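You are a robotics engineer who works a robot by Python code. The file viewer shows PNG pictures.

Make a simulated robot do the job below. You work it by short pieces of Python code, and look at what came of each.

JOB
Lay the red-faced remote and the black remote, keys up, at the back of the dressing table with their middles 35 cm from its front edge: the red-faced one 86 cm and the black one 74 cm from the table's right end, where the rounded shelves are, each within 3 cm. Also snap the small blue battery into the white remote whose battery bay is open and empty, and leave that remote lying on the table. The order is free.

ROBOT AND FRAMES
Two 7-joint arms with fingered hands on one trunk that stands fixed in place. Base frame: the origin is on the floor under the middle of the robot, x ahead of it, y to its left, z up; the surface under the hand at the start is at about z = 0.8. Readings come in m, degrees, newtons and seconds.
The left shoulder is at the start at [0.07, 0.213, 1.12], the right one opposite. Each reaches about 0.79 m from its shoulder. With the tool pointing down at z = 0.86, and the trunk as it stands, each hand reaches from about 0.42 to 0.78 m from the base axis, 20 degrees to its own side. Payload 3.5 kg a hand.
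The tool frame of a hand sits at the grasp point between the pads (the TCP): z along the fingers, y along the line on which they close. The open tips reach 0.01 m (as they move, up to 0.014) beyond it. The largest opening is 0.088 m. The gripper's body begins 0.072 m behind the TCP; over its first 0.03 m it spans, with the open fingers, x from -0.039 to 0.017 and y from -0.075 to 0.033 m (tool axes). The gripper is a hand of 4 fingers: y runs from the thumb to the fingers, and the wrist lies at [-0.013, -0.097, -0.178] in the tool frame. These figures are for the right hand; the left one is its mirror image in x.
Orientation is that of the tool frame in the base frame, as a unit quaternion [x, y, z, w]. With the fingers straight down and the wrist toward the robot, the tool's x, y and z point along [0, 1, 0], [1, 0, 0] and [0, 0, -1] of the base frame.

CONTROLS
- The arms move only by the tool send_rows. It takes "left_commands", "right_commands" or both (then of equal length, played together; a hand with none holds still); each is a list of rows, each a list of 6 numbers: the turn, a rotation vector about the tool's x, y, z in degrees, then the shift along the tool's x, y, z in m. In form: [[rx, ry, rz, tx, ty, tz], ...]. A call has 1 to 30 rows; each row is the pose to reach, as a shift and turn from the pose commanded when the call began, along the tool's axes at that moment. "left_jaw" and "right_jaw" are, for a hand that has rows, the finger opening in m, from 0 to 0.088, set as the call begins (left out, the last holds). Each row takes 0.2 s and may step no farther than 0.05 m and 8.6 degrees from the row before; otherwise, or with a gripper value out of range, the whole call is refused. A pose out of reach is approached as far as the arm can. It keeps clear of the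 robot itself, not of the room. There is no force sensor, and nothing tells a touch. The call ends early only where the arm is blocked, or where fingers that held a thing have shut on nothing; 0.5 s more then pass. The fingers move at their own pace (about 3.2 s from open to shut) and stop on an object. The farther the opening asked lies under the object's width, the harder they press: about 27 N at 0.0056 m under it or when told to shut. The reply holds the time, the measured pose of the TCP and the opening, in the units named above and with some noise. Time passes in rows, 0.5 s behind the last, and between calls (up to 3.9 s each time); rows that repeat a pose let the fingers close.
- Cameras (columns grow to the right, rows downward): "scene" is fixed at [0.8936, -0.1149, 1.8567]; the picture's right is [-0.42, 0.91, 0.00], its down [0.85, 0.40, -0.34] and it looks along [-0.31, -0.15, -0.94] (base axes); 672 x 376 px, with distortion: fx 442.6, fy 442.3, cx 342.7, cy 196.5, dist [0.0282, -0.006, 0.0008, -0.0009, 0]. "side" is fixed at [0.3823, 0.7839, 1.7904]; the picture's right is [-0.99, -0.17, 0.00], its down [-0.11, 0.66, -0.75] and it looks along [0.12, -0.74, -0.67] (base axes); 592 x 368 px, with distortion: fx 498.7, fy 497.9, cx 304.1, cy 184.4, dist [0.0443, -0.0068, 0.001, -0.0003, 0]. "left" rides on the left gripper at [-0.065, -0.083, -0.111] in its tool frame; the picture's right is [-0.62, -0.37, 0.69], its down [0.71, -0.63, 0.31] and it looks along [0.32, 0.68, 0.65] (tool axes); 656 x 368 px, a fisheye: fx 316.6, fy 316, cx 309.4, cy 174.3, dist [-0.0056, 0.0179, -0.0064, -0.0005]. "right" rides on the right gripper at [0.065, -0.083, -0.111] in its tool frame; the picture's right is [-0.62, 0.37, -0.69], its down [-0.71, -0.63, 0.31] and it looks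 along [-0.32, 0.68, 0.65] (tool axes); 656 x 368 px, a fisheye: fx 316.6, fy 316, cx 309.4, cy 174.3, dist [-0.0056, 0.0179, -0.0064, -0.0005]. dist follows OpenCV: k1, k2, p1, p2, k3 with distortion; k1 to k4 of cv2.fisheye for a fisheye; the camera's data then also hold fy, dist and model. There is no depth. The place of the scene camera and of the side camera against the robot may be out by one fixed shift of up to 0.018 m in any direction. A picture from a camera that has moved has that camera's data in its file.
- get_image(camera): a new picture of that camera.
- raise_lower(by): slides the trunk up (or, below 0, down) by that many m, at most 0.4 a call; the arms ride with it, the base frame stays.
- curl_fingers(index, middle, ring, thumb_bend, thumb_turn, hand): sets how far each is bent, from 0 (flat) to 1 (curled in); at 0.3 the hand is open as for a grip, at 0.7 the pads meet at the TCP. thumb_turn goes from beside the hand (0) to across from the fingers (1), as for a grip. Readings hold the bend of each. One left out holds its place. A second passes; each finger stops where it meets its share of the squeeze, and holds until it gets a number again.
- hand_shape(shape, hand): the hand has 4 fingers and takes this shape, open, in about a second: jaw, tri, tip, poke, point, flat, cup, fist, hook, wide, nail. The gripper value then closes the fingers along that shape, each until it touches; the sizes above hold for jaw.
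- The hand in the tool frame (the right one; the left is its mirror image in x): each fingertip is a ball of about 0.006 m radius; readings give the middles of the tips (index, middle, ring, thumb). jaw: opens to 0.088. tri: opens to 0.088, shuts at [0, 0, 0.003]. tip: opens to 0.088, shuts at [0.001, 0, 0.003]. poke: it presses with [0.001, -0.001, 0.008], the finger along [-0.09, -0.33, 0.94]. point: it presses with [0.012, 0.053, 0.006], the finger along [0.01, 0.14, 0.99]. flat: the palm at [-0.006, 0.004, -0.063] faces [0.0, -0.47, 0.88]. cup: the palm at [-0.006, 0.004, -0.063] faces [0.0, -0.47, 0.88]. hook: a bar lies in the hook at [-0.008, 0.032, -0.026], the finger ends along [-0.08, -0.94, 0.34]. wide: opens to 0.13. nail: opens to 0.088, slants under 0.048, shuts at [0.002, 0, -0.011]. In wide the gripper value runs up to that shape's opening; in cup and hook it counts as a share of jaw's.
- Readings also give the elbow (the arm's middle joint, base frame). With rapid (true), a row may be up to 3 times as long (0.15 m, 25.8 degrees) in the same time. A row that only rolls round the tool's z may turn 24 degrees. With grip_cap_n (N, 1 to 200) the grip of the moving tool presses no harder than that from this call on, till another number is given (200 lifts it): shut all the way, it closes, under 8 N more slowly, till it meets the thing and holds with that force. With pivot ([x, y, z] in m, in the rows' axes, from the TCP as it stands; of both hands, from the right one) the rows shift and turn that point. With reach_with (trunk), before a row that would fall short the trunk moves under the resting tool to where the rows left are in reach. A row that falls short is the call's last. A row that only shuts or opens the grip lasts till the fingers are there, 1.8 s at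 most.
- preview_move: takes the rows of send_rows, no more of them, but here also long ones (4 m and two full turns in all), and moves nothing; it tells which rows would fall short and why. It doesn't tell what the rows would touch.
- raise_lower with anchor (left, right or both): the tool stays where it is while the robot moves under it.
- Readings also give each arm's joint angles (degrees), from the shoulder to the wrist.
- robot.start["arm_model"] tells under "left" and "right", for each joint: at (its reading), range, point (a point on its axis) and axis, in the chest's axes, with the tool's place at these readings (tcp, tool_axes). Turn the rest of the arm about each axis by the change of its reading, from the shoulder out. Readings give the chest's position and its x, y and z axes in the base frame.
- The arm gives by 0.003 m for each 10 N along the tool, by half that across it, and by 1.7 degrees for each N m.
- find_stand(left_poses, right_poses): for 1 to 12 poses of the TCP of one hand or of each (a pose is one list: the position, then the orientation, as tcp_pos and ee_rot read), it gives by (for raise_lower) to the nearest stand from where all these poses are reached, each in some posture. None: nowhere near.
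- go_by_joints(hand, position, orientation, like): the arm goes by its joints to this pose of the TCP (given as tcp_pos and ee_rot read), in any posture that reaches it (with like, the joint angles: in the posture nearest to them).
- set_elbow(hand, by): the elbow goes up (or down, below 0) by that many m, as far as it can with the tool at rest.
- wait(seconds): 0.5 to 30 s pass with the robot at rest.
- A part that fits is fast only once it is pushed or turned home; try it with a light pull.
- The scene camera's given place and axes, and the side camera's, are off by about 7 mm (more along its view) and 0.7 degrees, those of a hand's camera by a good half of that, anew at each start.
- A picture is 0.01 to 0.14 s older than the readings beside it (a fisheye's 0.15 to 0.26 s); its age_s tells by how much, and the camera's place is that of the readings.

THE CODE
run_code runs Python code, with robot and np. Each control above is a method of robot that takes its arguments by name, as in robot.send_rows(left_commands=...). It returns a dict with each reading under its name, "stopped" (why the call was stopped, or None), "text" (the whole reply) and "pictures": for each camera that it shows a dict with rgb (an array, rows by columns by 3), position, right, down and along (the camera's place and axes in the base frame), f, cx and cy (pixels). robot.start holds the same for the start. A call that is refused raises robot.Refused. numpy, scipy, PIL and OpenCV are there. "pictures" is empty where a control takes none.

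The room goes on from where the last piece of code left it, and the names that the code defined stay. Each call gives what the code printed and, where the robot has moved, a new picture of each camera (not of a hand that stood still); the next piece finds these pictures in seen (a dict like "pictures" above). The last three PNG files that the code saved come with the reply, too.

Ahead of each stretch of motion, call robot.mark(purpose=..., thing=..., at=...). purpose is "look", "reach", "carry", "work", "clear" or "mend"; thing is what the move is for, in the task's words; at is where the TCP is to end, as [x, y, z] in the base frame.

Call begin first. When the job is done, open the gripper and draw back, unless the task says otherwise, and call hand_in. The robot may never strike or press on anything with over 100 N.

Request:
begin()

```text
The code runs in /workdir/runs/start0.
time: 0.0
left_tcp_pos: [0.5256, -0.0354, 1.0677]
left_ee_rot: [0.707, 0.707, 0.0, -0.002]
left_opening: 0.0877
left_shape: jaw
left_bend: [0.3, 0.3, 0.3, 0.3, 0.97]
left_fingertips: [[-0.0052, 0.0488, 0.0013], [0.009, 0.0498, 0.0034], [0.0232, 0.0489, 0.0005], [-0.0001, -0.0495, 0.0008]]
left_joint angles: [141.0, -3.3, 59.8, 87.5, 59.5, -15.2, 1.2]
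left_elbow: [0.2667, 0.1727, 1.3387]
right_tcp_pos: [0.3806, -0.3767, 1.0913]
right_ee_rot: [0.708, 0.707, -0.001, -0.001]
right_opening: 0.0876
right_shape: jaw
right_bend: [0.3, 0.3, 0.3, 0.3, 0.97]
right_fingertips: [[0.0048, 0.0488, 0.0023], [-0.0083, 0.0503, 0.0027], [-0.0233, 0.0496, -0.0002], [0.0006, -0.0498, 0.0011]]
right_joint angles: [166.1, -9.9, -63.1, 126.0, -52.4, -20.6, -23.8]
right_elbow: [0.1523, -0.1868, 1.405]
trunk travel left (down, up): [-0.684, 0.156]
chest position: [0.0033, 0.0006, 1.1206]
chest axes: [[1.0, 0.0, -0.0025], [0.0, 1.0, 0.0011], [0.0025, -0.0011, 1.0]]
at 0 s; pictures: scene, right, left, side
```

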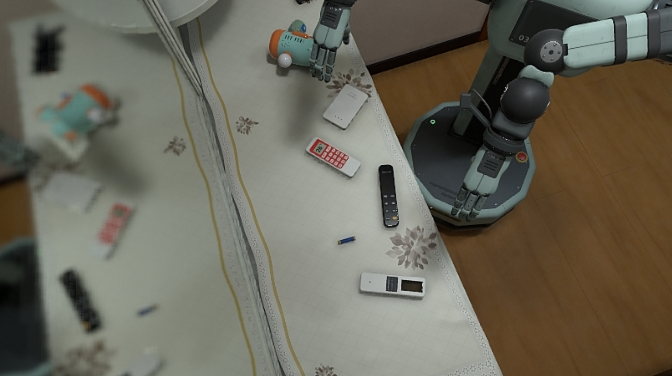

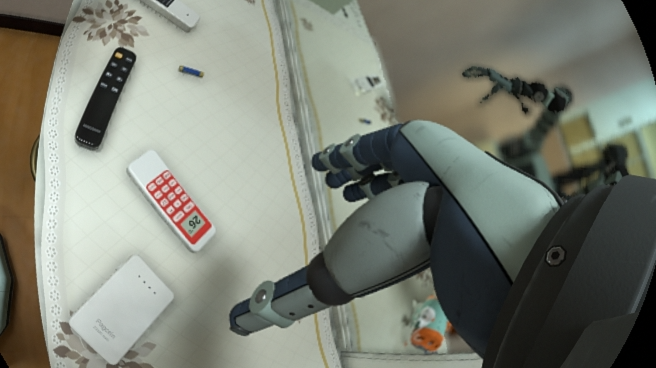

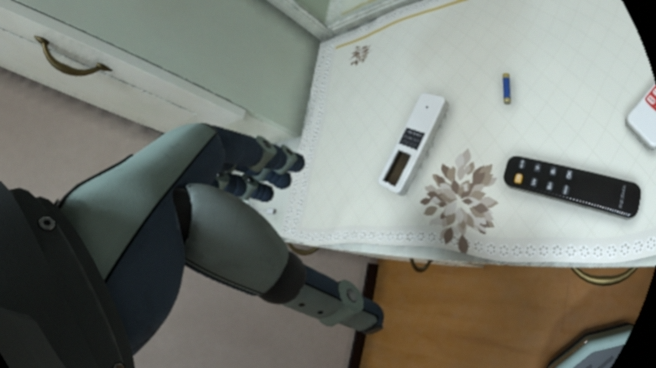

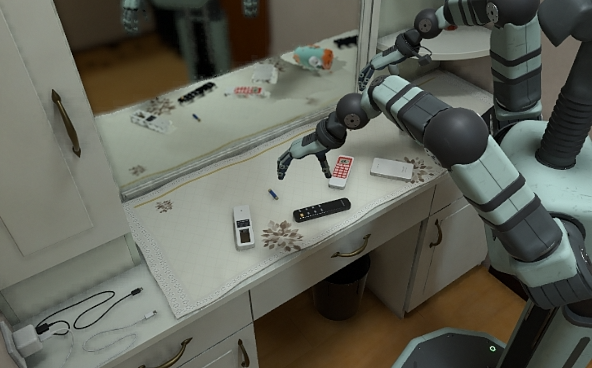

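```python
import numpy as np, cv2, json
from PIL import Image
S=robot.start
print(S.keys())
for k,v in S['pictures'].items():
    print(k,{a:(b if a!='rgb' else b.shape) for a,b in v.items()})
print(S['arm_model'])
def up(p,name,s=2,box=None):
    im=p['rgb'] if isinstance(p,dict) else p
    if box: im=im[box[1]:box[3],box[0]:box[2]]
    Image.fromarray(cv2.resize(im,None,fx=s,fy=s,interpolation=cv2.INTER_CUBIC)).save(name)
P0=S['pictures']
up(P0['scene'],'a.png',2.5);up(P0['side'],'b.png',2.5);up(P0['right'],'c.png',2.5)
```

```text
dict_keys(['stopped', 'text', 'time', 'left_tcp_pos', 'left_ee_rot', 'left_opening', 'left_shape', 'left_bend', 'left_fingertips', 'left_joint angles', 'left_elbow', 'right_tcp_pos', 'right_ee_rot', 'right_opening', 'right_shape', 'right_bend', 'right_fingertips', 'right_joint angles', 'right_elbow', 'trunk travel left (down, up)', 'chest position', 'chest axes', 'pictures', 'arm_model'])
scene {'position': array([ 0.8936, -0.1149,  1.8567]), 'right': array([-0.4231,  0.9061,  0.    ]), 'down': array([ 0.851 ,  0.3974, -0.3433]), 'along': array([-0.311 , -0.1453, -0.9392]), 'f': 442.6, 'cx': 342.7, 'cy': 196.5, 'fy': 442.3, 'dist': array([ 0.0282, -0.006 ,  0.0008, -0.0009,  0.    ]), 'model': 'radial', 'age_s': 0.033, 'rgb': (376, 672, 3)}
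right {'position': array([ 0.2971, -0.3123,  1.2015]), 'right': array([ 0.3694, -0.6208,  0.6915]), 'down': array([-0.6296, -0.7145, -0.305 ]), 'along': array([ 0.6834, -0.3228, -0.6548]), 'f': 316.6, 'cx': 309.4, 'cy': 174.3, 'fy': 316.0, 'dist': array([-0.0056,  0.0179, -0.0064, -0.0005]), 'model': 'fisheye', 'age_s': 0.208, 'rgb': (368, 656, 3)}
left {'position': array([ 0.4425, -0.1014,  1.1791]), 'right': array([-0.3694, -0.6188, -0.6933]), 'down': array([-0.6299,  0.7152, -0.3028]), 'along': array([ 0.6832,  0.3248, -0.654 ]), 'f': 316.6, 'cx': 309.4, 'cy': 174.3, 'fy': 316.0, 'dist': array([-0.0056,  0.0179, -0.0064, -0.0005]), 'model': 'fisheye', 'age_s': 0.242, 'rgb': (368, 656, 3)}
side {'position': array([0.3823, 0.7839, 1.7904]), 'right': array([-0.986 , -0.1665,  0.    ]), 'down': array([-0.1108,  0.6564, -0.7462]), 'along': array([ 0.1242, -0.7358, -0.6657]), 'f': 498.7, 'cx': 304.1, 'cy': 184.4, 'fy': 497.9, 'dist': array([ 0.0443, -0.0068,  0.001 , -0.0003,  0.    ]), 'model': 'radial', 'age_s': 0.055, 'rgb': (368, 592, 3)}
{'left': {'at': [141.03, -3.27, 59.8, 87.52, 59.54, -15.19, 1.16], 'range': [[-66.0, 170.0], [-23.0, 147.0], [-147.0, 147.0], [2.0, 144.0], [-84.0, 84.0], [-115.0, 115.0], [-172.0, 172.0]], 'point': [[0.0672, 0.1466, 0.0002], [0.0672, 0.2141, 0.0001], [0.1226, 0.2091, 0.069], [0.2623, 0.1725, 0.2194], [0.3659, -0.0196, 0.1717], [0.4232, -0.0201, 0.1276], [0.4565, -0.0201, 0.0838]], 'axis': [[0.0, -1.0, 0.0011], [-0.779, 0.0007, 0.627], [-0.626, 0.0561, -0.7778], [0.6913, 0.5017, -0.5201], [0.6097, -0.0187, 0.7924], [-0.0162, -0.9998, -0.0112], [-0.6051, 0.0009, 0.7962]], 'slides': [False, False, False, False, False, False, False], 'tcp': [0.5208, -0.0329, -0.0498], 'tool_axes': [[0.0001, 1.0, -0.001], [1.0, -0.0001, 0.0041], [0.0041, -0.001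, -1.0]]}, 'right': {'at': [166.13, -9.89, -63.08, 126.01, -52.38, -20.62, -23.81], 'range': [[-66.0, 170.0], [-23.0, 147.0], [-147.0, 147.0], [2.0, 144.0], [-84.0, 84.0], [-115.0, 115.0], [-172.0, 172.0]], 'point': [[0.0672, -0.1442, 0.0005], [0.0672, -0.2117, 0.0006], [0.0879, -0.1964, 0.0853], [0.1499, -0.1861, 0.2841], [0.2184, -0.377, 0.1901], [0.2779, -0.3873, 0.1503], [0.3111, -0.3873, 0.1065]], 'axis': [[0.0, -1.0, 0.0011], [0.9714, -0.0003, -0.2373], [0.2338, 0.1727, 0.9568], [0.8477, 0.4458, -0.2876], [-0.4691, 0.3767, -0.7988], [-0.3212, -0.9153, -0.243], [0.6048, -0.0008, -0.7964]], 'slides': [False, False, False, False, False, False, False], 'tcp': [0.3754, -0.3749, -0.0271], 'tool_axes': [[-0.0004, 1.0, -0.0013], [1.0, 0.0004, 0.0038], [0.0038, -0.0013, -1.0]]}}
at 0 s; pictures: a.png, b.png, c.png
```

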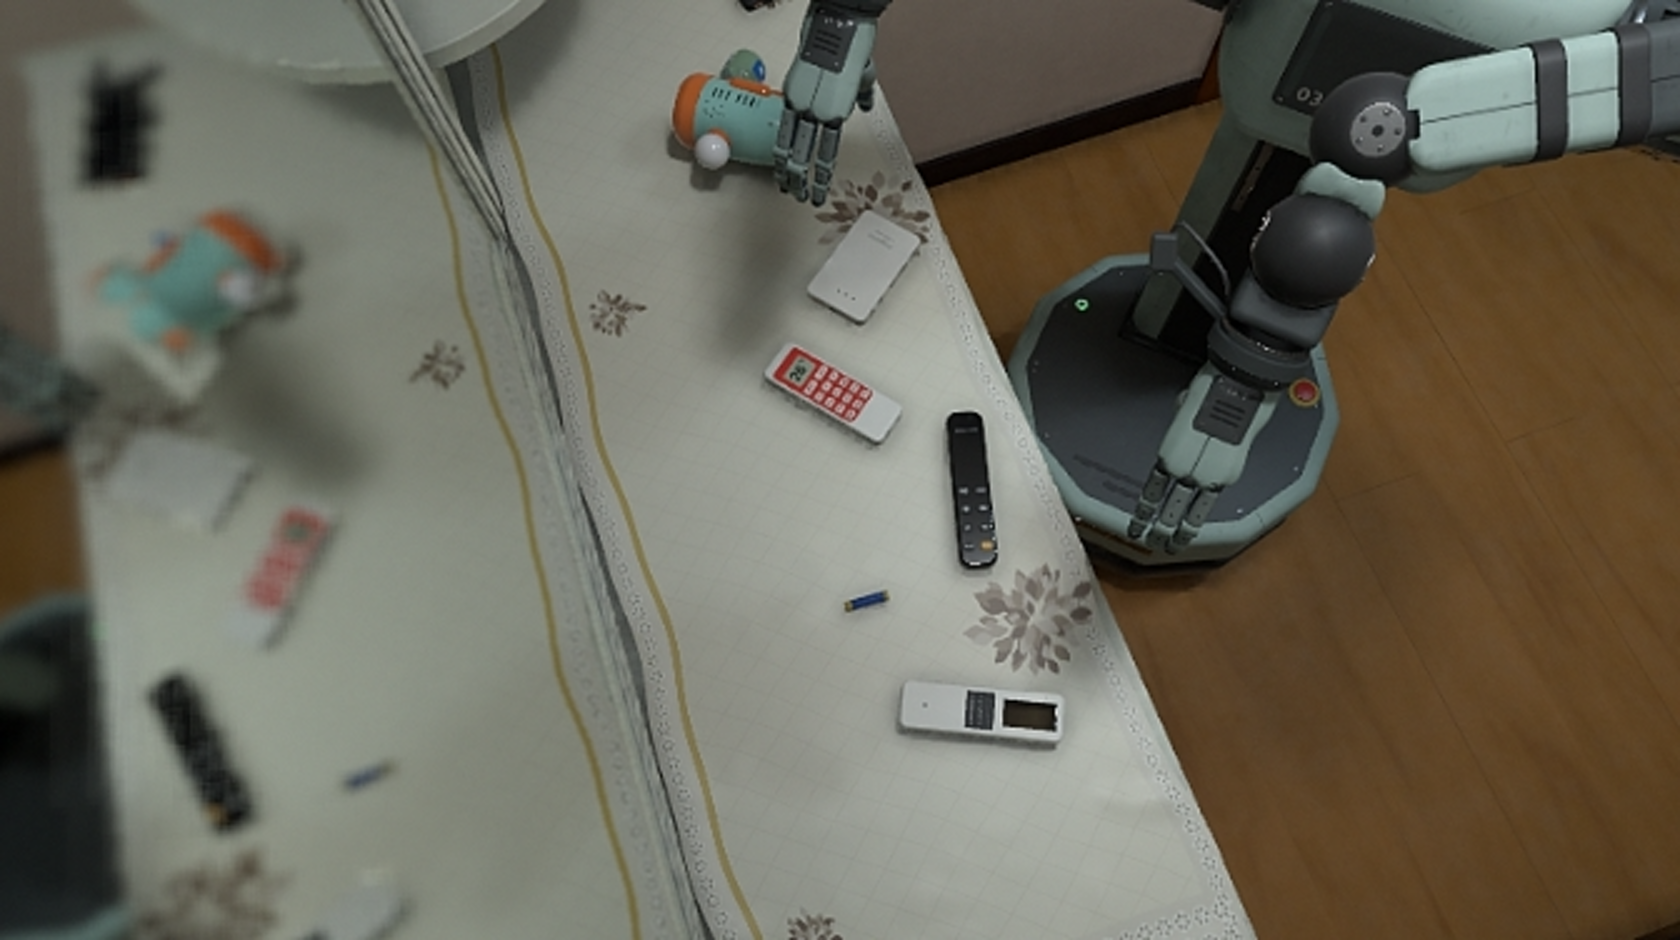

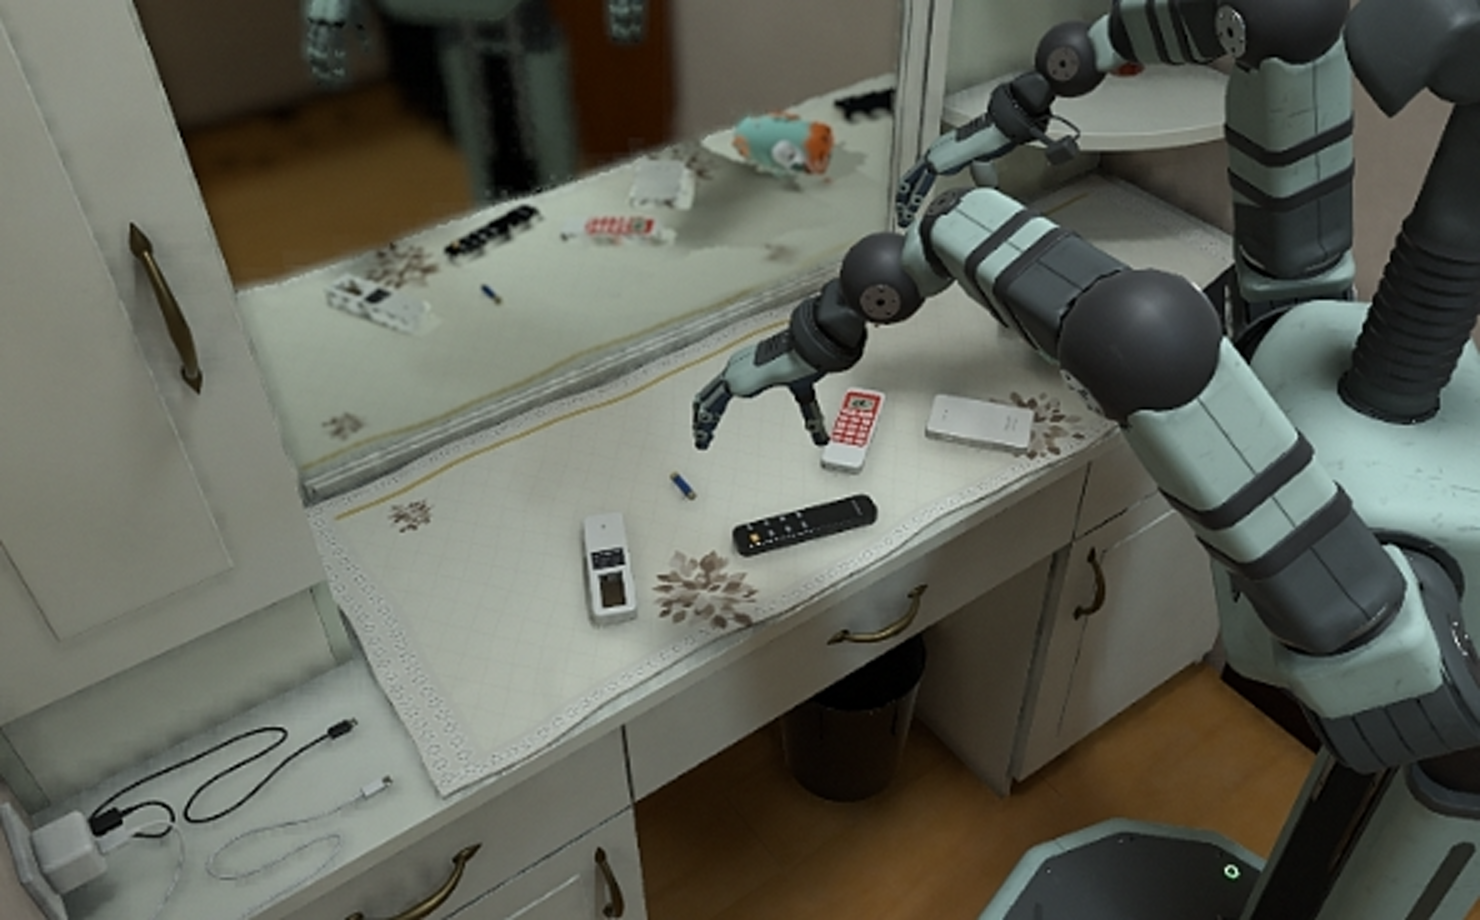

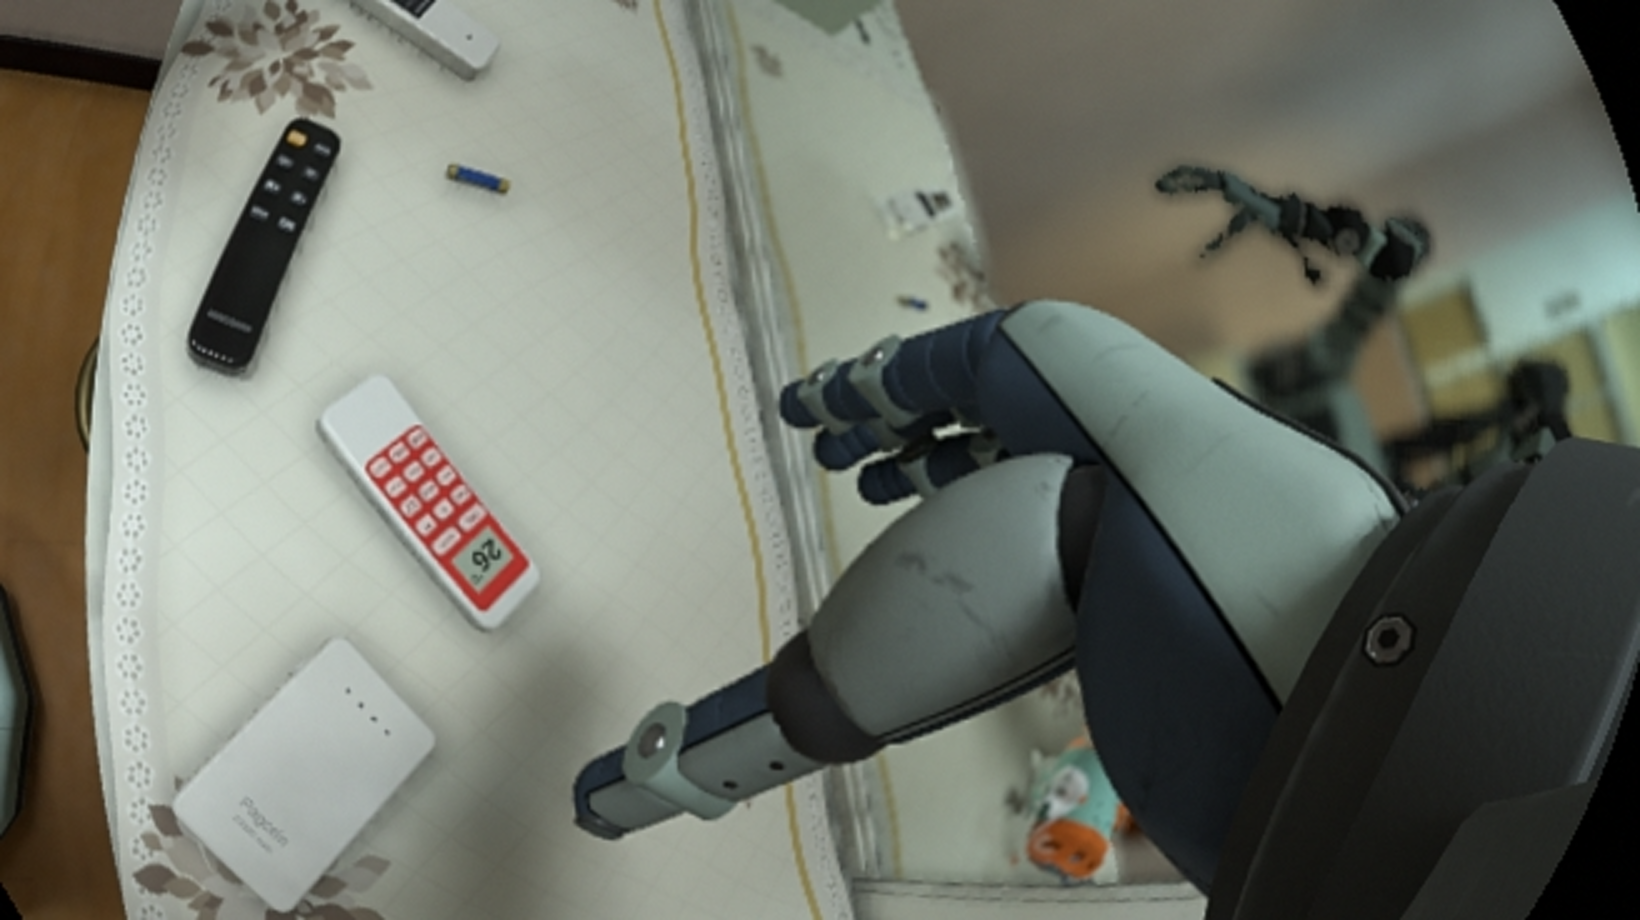

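```python
from scipy.spatial.transform import Rotation as R
def camR(p): 
    M=np.array([p['right'],p['down'],p['along']]).T
    u,s,vt=np.linalg.svd(M); return u@vt
def Kof(p): return np.array([[p['f'],0,p['cx']],[0,p['fy'],p['cy']],[0,0,1]])
def proj(p,X):
    X=np.atleast_2d(np.asarray(X,float)); c=(X-p['position'])@camR(p)
    d=p['dist']
    if p['model']=='fisheye':
        r=np.hypot(c[:,0],c[:,1]); th=np.arctan2(r,c[:,2])
        td=th*(1+d[0]*th**2+d[1]*th**4+d[2]*th**6+d[3]*th**8)
        x=c[:,0]/np.maximum(r,1e-12)*td; y=c[:,1]/np.maximum(r,1e-12)*td
        bad=th>1.45
    else:
        a=c[:,0]/c[:,2]; b=c[:,1]/c[:,2]; r2=a*a+b*b
        k=1+d[0]*r2+d[1]*r2**2+d[4]*r2**3
        x=a*k+2*d[2]*a*b+d[3]*(r2+2*a*a); y=b*k+d[2]*(r2+2*b*b)+2*d[3]*a*b
        bad=(c[:,2]<=0)|(r2>2)
    o=np.stack([p['f']*x+p['cx'],p['fy']*y+p['cy']],1); o[bad]=-1e4
    return o
def ray(p,uv):
    uv=np.asarray(uv,float).reshape(-1,1,2)
    if p['model']=='fisheye':
        x=(uv[:,0,0]-p['cx'])/p['f']; y=(uv[:,0,1]-p['cy'])/p['fy']; td=np.hypot(x,y); th=td.copy(); d=p['dist']
        for i in range(30): th=td/(1+d[0]*th**2+d[1]*th**4+d[2]*th**6+d[3]*th**8)
        v=np.stack([np.sin(th)*x/td,np.sin(th)*y/td,np.cos(th)],1)
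    else:
        n=cv2.undistortPoints(uv,Kof(p),np.array(p['dist']))[:,0]
        v=np.c_[n,np.ones(len(n))]; v/=np.linalg.norm(v,axis=1)[:,None]
    return v@camR(p).T
def hit(p,uv,z):
    v=ray(p,uv); t=(z-p['position'][2])/v[:,2]; return p['position']+v*t[:,None]
def tri(obs):
    A=np.zeros((3,3));b=np.zeros(3)
    for p,uv in obs:
        v=ray(p,uv)[0]; M=np.eye(3)-np.outer(v,v); A+=M; b+=M@p['position']
    X=np.linalg.solve(A,b)
    return X,[np.round(proj(p,X)[0]-np.array(uv),1) for p,uv in obs]
def ortho(p,z,xr,yr,res=0.001,grid=0.1,name=None):
    xs=np.arange(xr[1],xr[0],-res); ys=np.arange(yr[1],yr[0],-res)
    Y,X=np.meshgrid(ys,xs)
    uv=proj(p,np.c_[X.ravel(),Y.ravel(),np.full(X.size,z)]).astype(np.float32)
    im=cv2.remap(p['rgb'],uv[:,0].reshape(X.shape),uv[:,1].reshape(X.shape),cv2.INTER_CUBIC)
    if grid:
        ov=im.copy()
        for x in np.arange(np.ceil(xr[0]/grid)*grid,xr[1],grid):
            r=int(round((xr[1]-x)/res)); cv2.line(ov,(0,r),(im.shape[1],r),(0,0,255),1); cv2.putText(im,'%.2f'%x,(2,r-2),0,0.4,(255,0,0),1);cv2.putText(ov,'%.2f'%x,(2,r-2),0,0.4,(255,0,0),1)
        for y in np.arange(np.ceil(yr[0]/grid)*grid,yr[1],grid):
            c=int(round((yr[1]-y)/res)); cv2.line(ov,(c,0),(c,im.shape[0]),(0,0,255),1); cv2.putText(im,'%.2f'%y,(c+2,12),0,0.4,(255,0,0),1);cv2.putText(ov,'%.2f'%y,(c+2,12),0,0.4,(255,0,0),1)
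        im=cv2.addWeighted(im,0.7,ov,0.3,0)
    if name: Image.fromarray(im).save(name)
    return im
np.set_printoptions(precision=4,suppress=True,linewidth=150)
print('battery',tri([(P0['scene'],(346.3,240.3)),(P0['side'],(273,194.3)),(P0['right'],(190.8,71.2)),(P0['left'],(506.5,88.5))]))
print('battery',tri([(P0['right'],(190.8,71.2)),(P0['left'],(506.5,88.5))]))
print('battery',tri([(P0['scene'],(346.3,240.3)),(P0['side'],(273,194.3))]))
ortho(P0['scene'],0.8,(0.0,1.1),(-1.0,0.7),name='a.png');ortho(P0['side'],0.8,(-0.1,1.1),(-1.2,0.7),name='b.png')
up(P0['left'],'c.png',2.5)
```

```text
battery (array([ 0.6458, -0.2242,  0.8221]), [array([-1.2, -1.9]), array([-1.3,  1.2]), array([-0.3, -2. ]), array([ 1.5, -0.2])])
battery (array([ 0.6519, -0.2255,  0.8133]), [array([ 0.2, -0.1]), array([0.1, 0.3])])
battery (array([ 0.6457, -0.2214,  0.8268]), [array([-0.1, -1.9]), array([-1.5,  0.6])])
at 0 s; pictures: a.png, b.png, c.png
```

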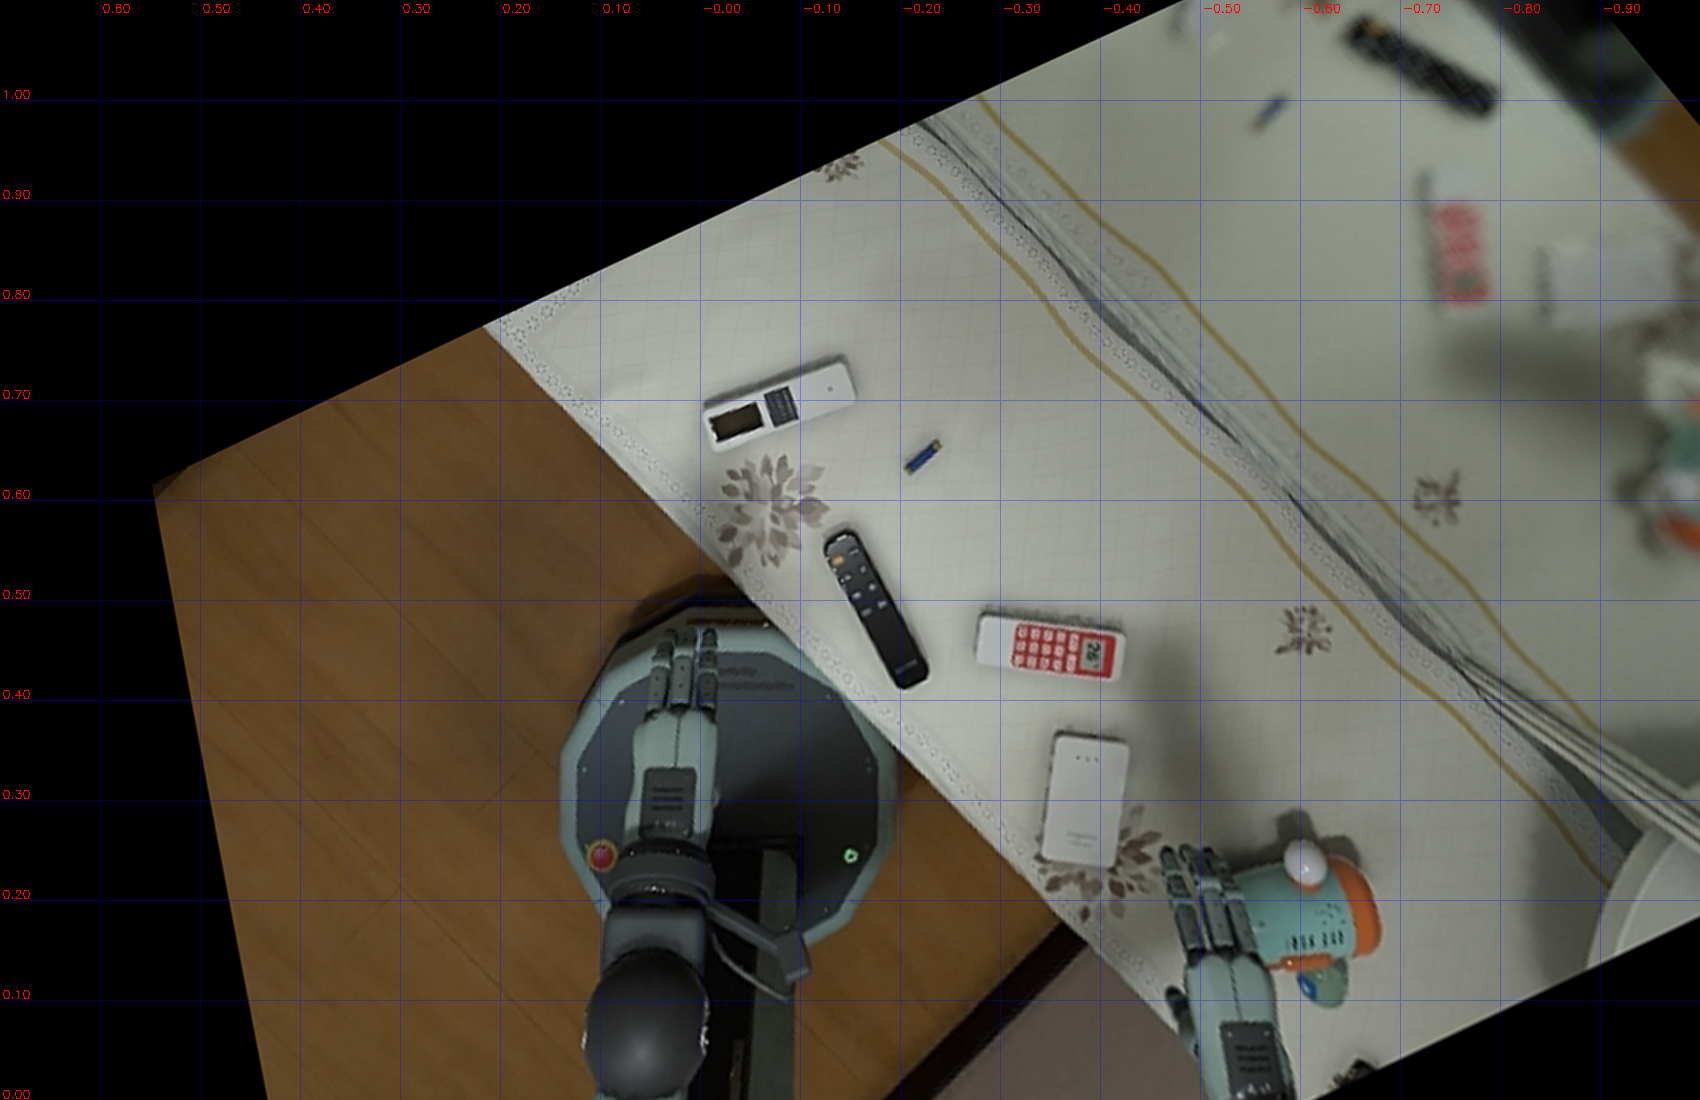

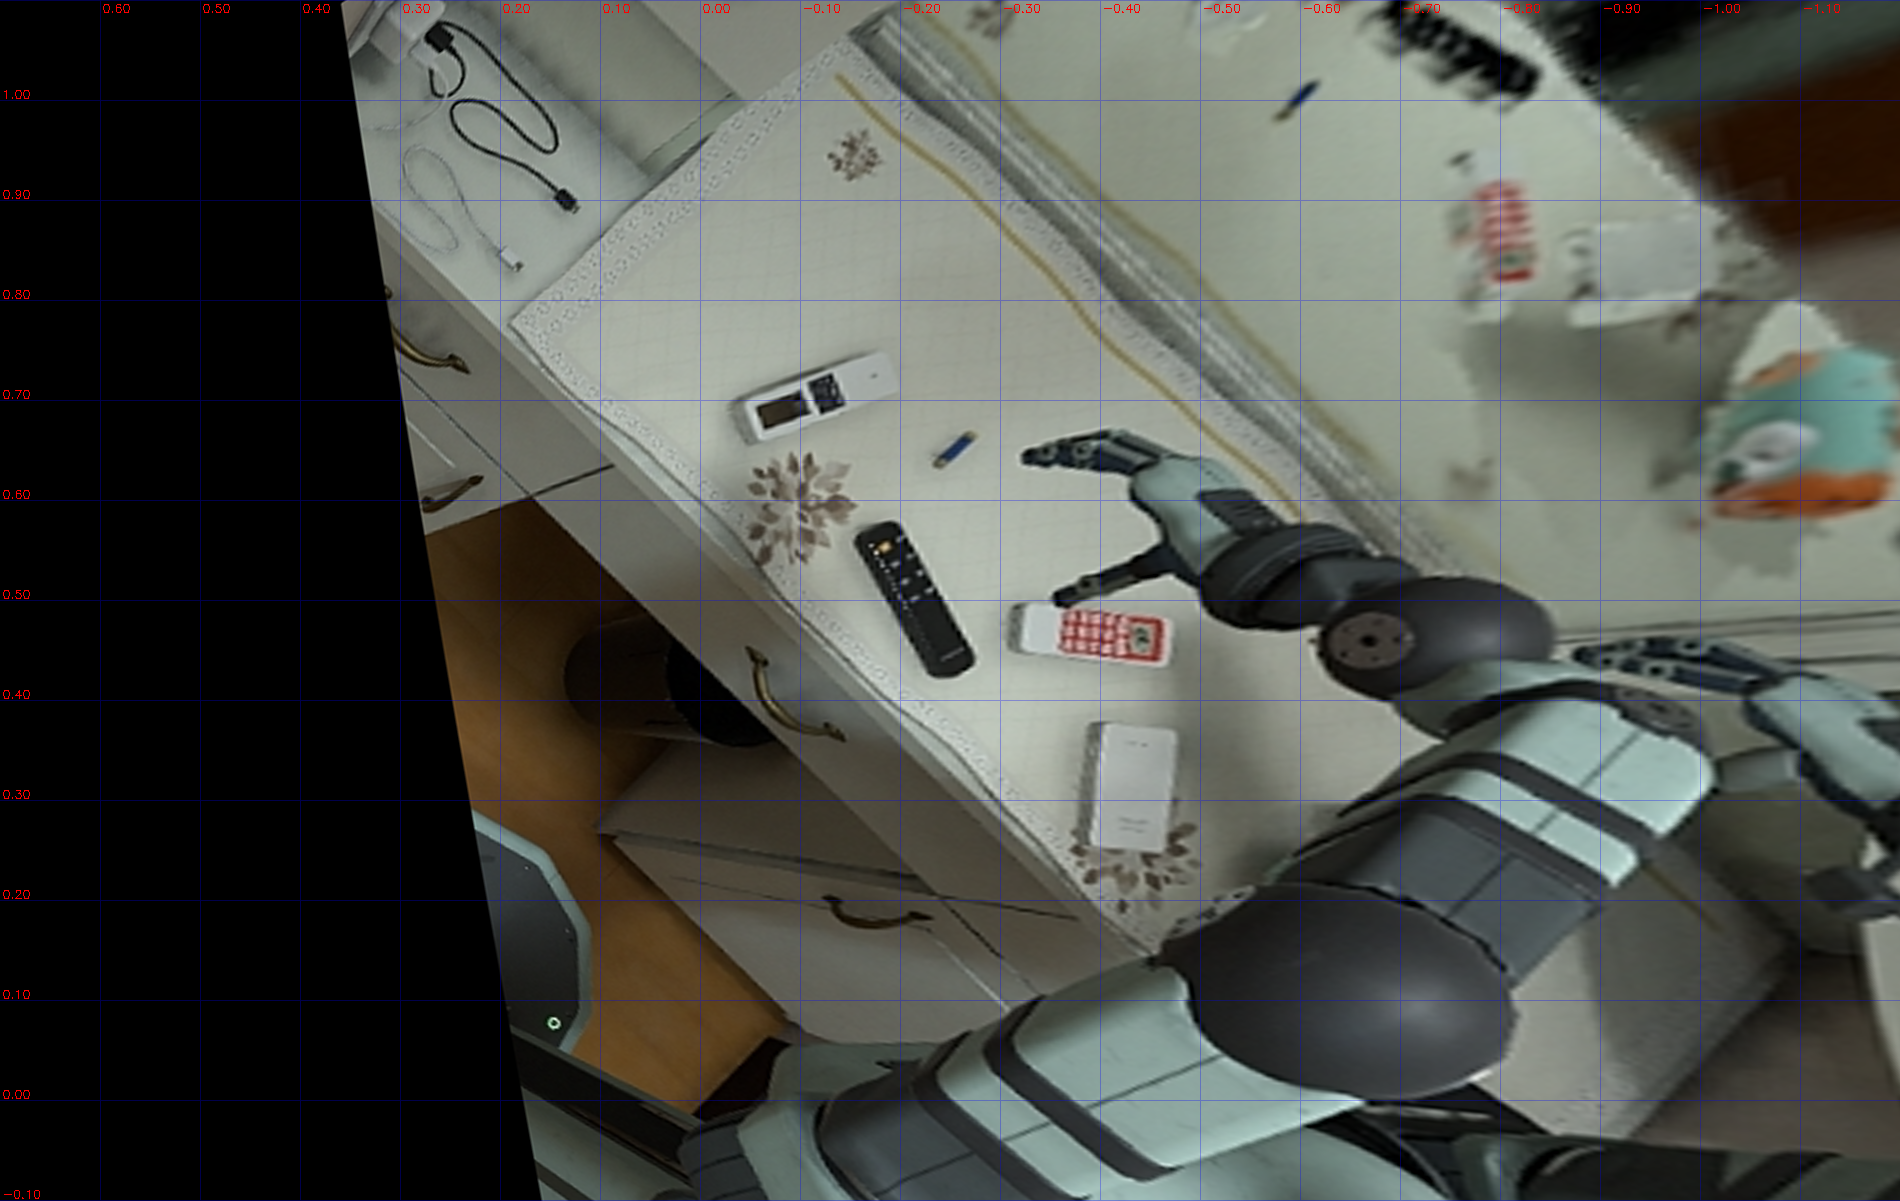

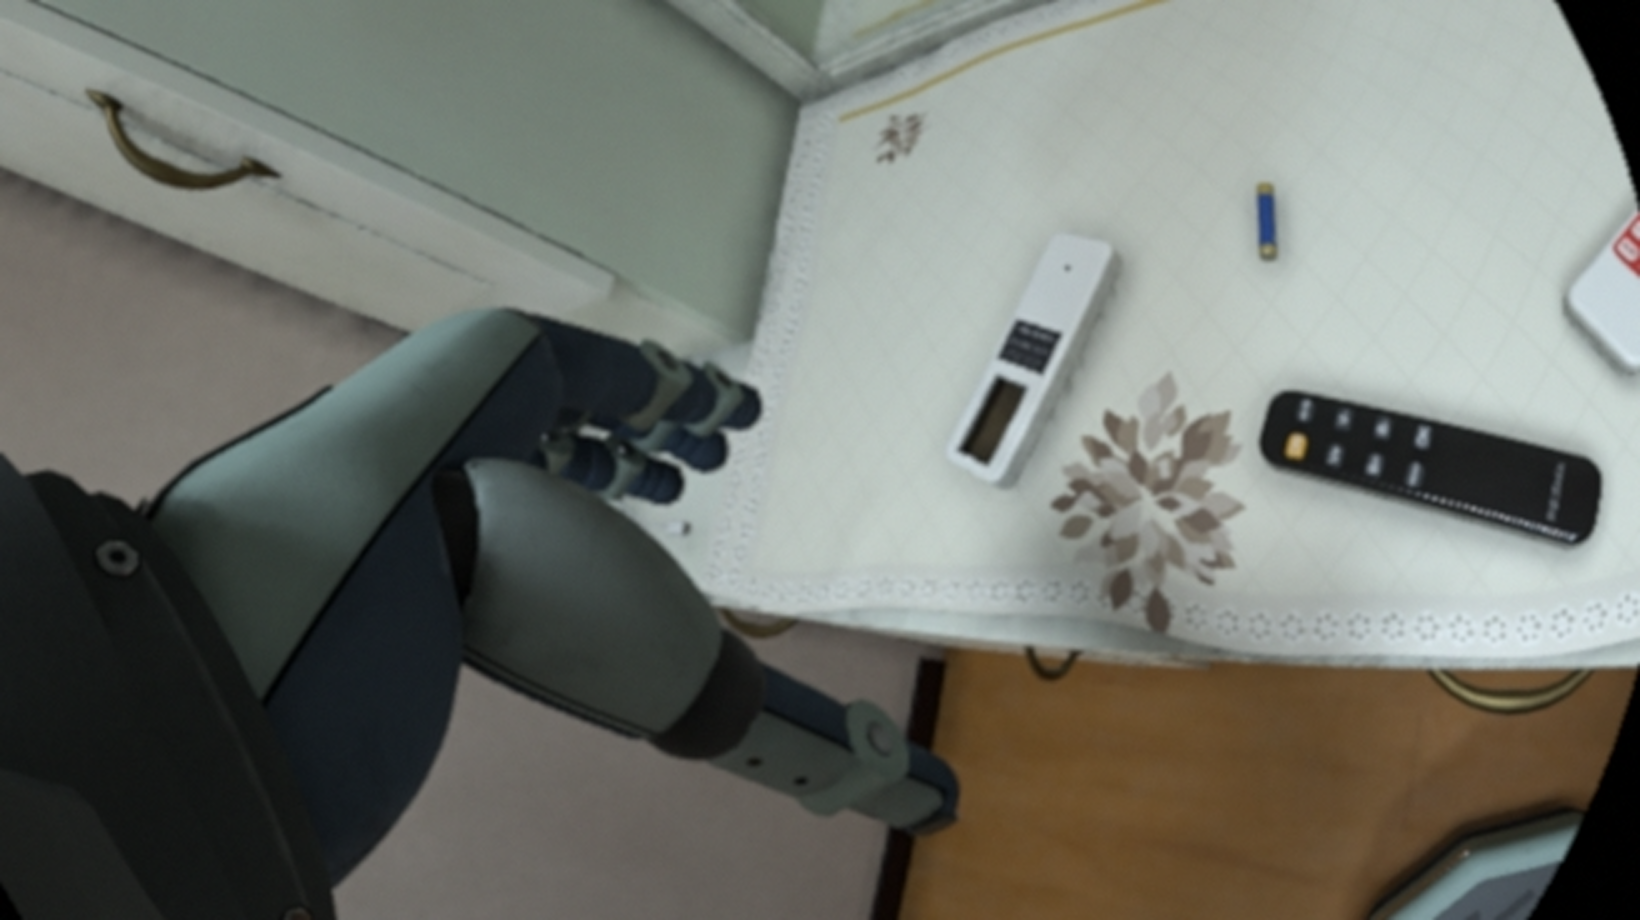

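```python
def avg(cam,n=8):
    ims=[];ps=[]
    for i in range(n):
        r=robot.get_image(camera=cam); p=r['pictures'][cam]; ims.append(p['rgb'].astype(float)); ps.append(p)
    q=dict(ps[-1]); q['rgb']=np.clip(np.mean(ims,0)+0.5,0,255).astype(np.uint8)
    for k in ['position','right','down','along']: q[k]=np.mean([p[k] for p in ps],0)
    q['noise']=float(np.std(ims,0).mean())
    return q
A0={c:avg(c) for c in ['scene','side','left','right']}
for c in A0: print(c,A0[c]['noise'],A0[c]['position'],A0[c]['along'])
r=robot.get_image(camera='scene'); print(r['text'])
ims=[ortho(A0[c],0.81,(0.15,1.05),(-0.75,0.2),res=0.001) for c in A0]
Image.fromarray(np.vstack([np.hstack(ims[:2]),np.hstack(ims[2:])])).save('a.png')
up(A0['side'],'b.png',7,(360,0,592,180))
up(A0['scene'],'c.png',4,(0,0,420,200))
```

```text
scene 0.690499703161219 [ 0.8936 -0.1149  1.8567] [-0.311  -0.1453 -0.9392]
side 0.6892935815693036 [0.3823 0.7839 1.7904] [ 0.1242 -0.7358 -0.6657]
left 3.722913882194341 [ 0.4428 -0.1014  1.1788] [ 0.6826  0.3255 -0.6543]
right 6.623215464644597 [ 0.2975 -0.3122  1.2019] [ 0.6828 -0.3221 -0.6558]
taken
at 2 s; pictures: a.png, b.png, c.png
```

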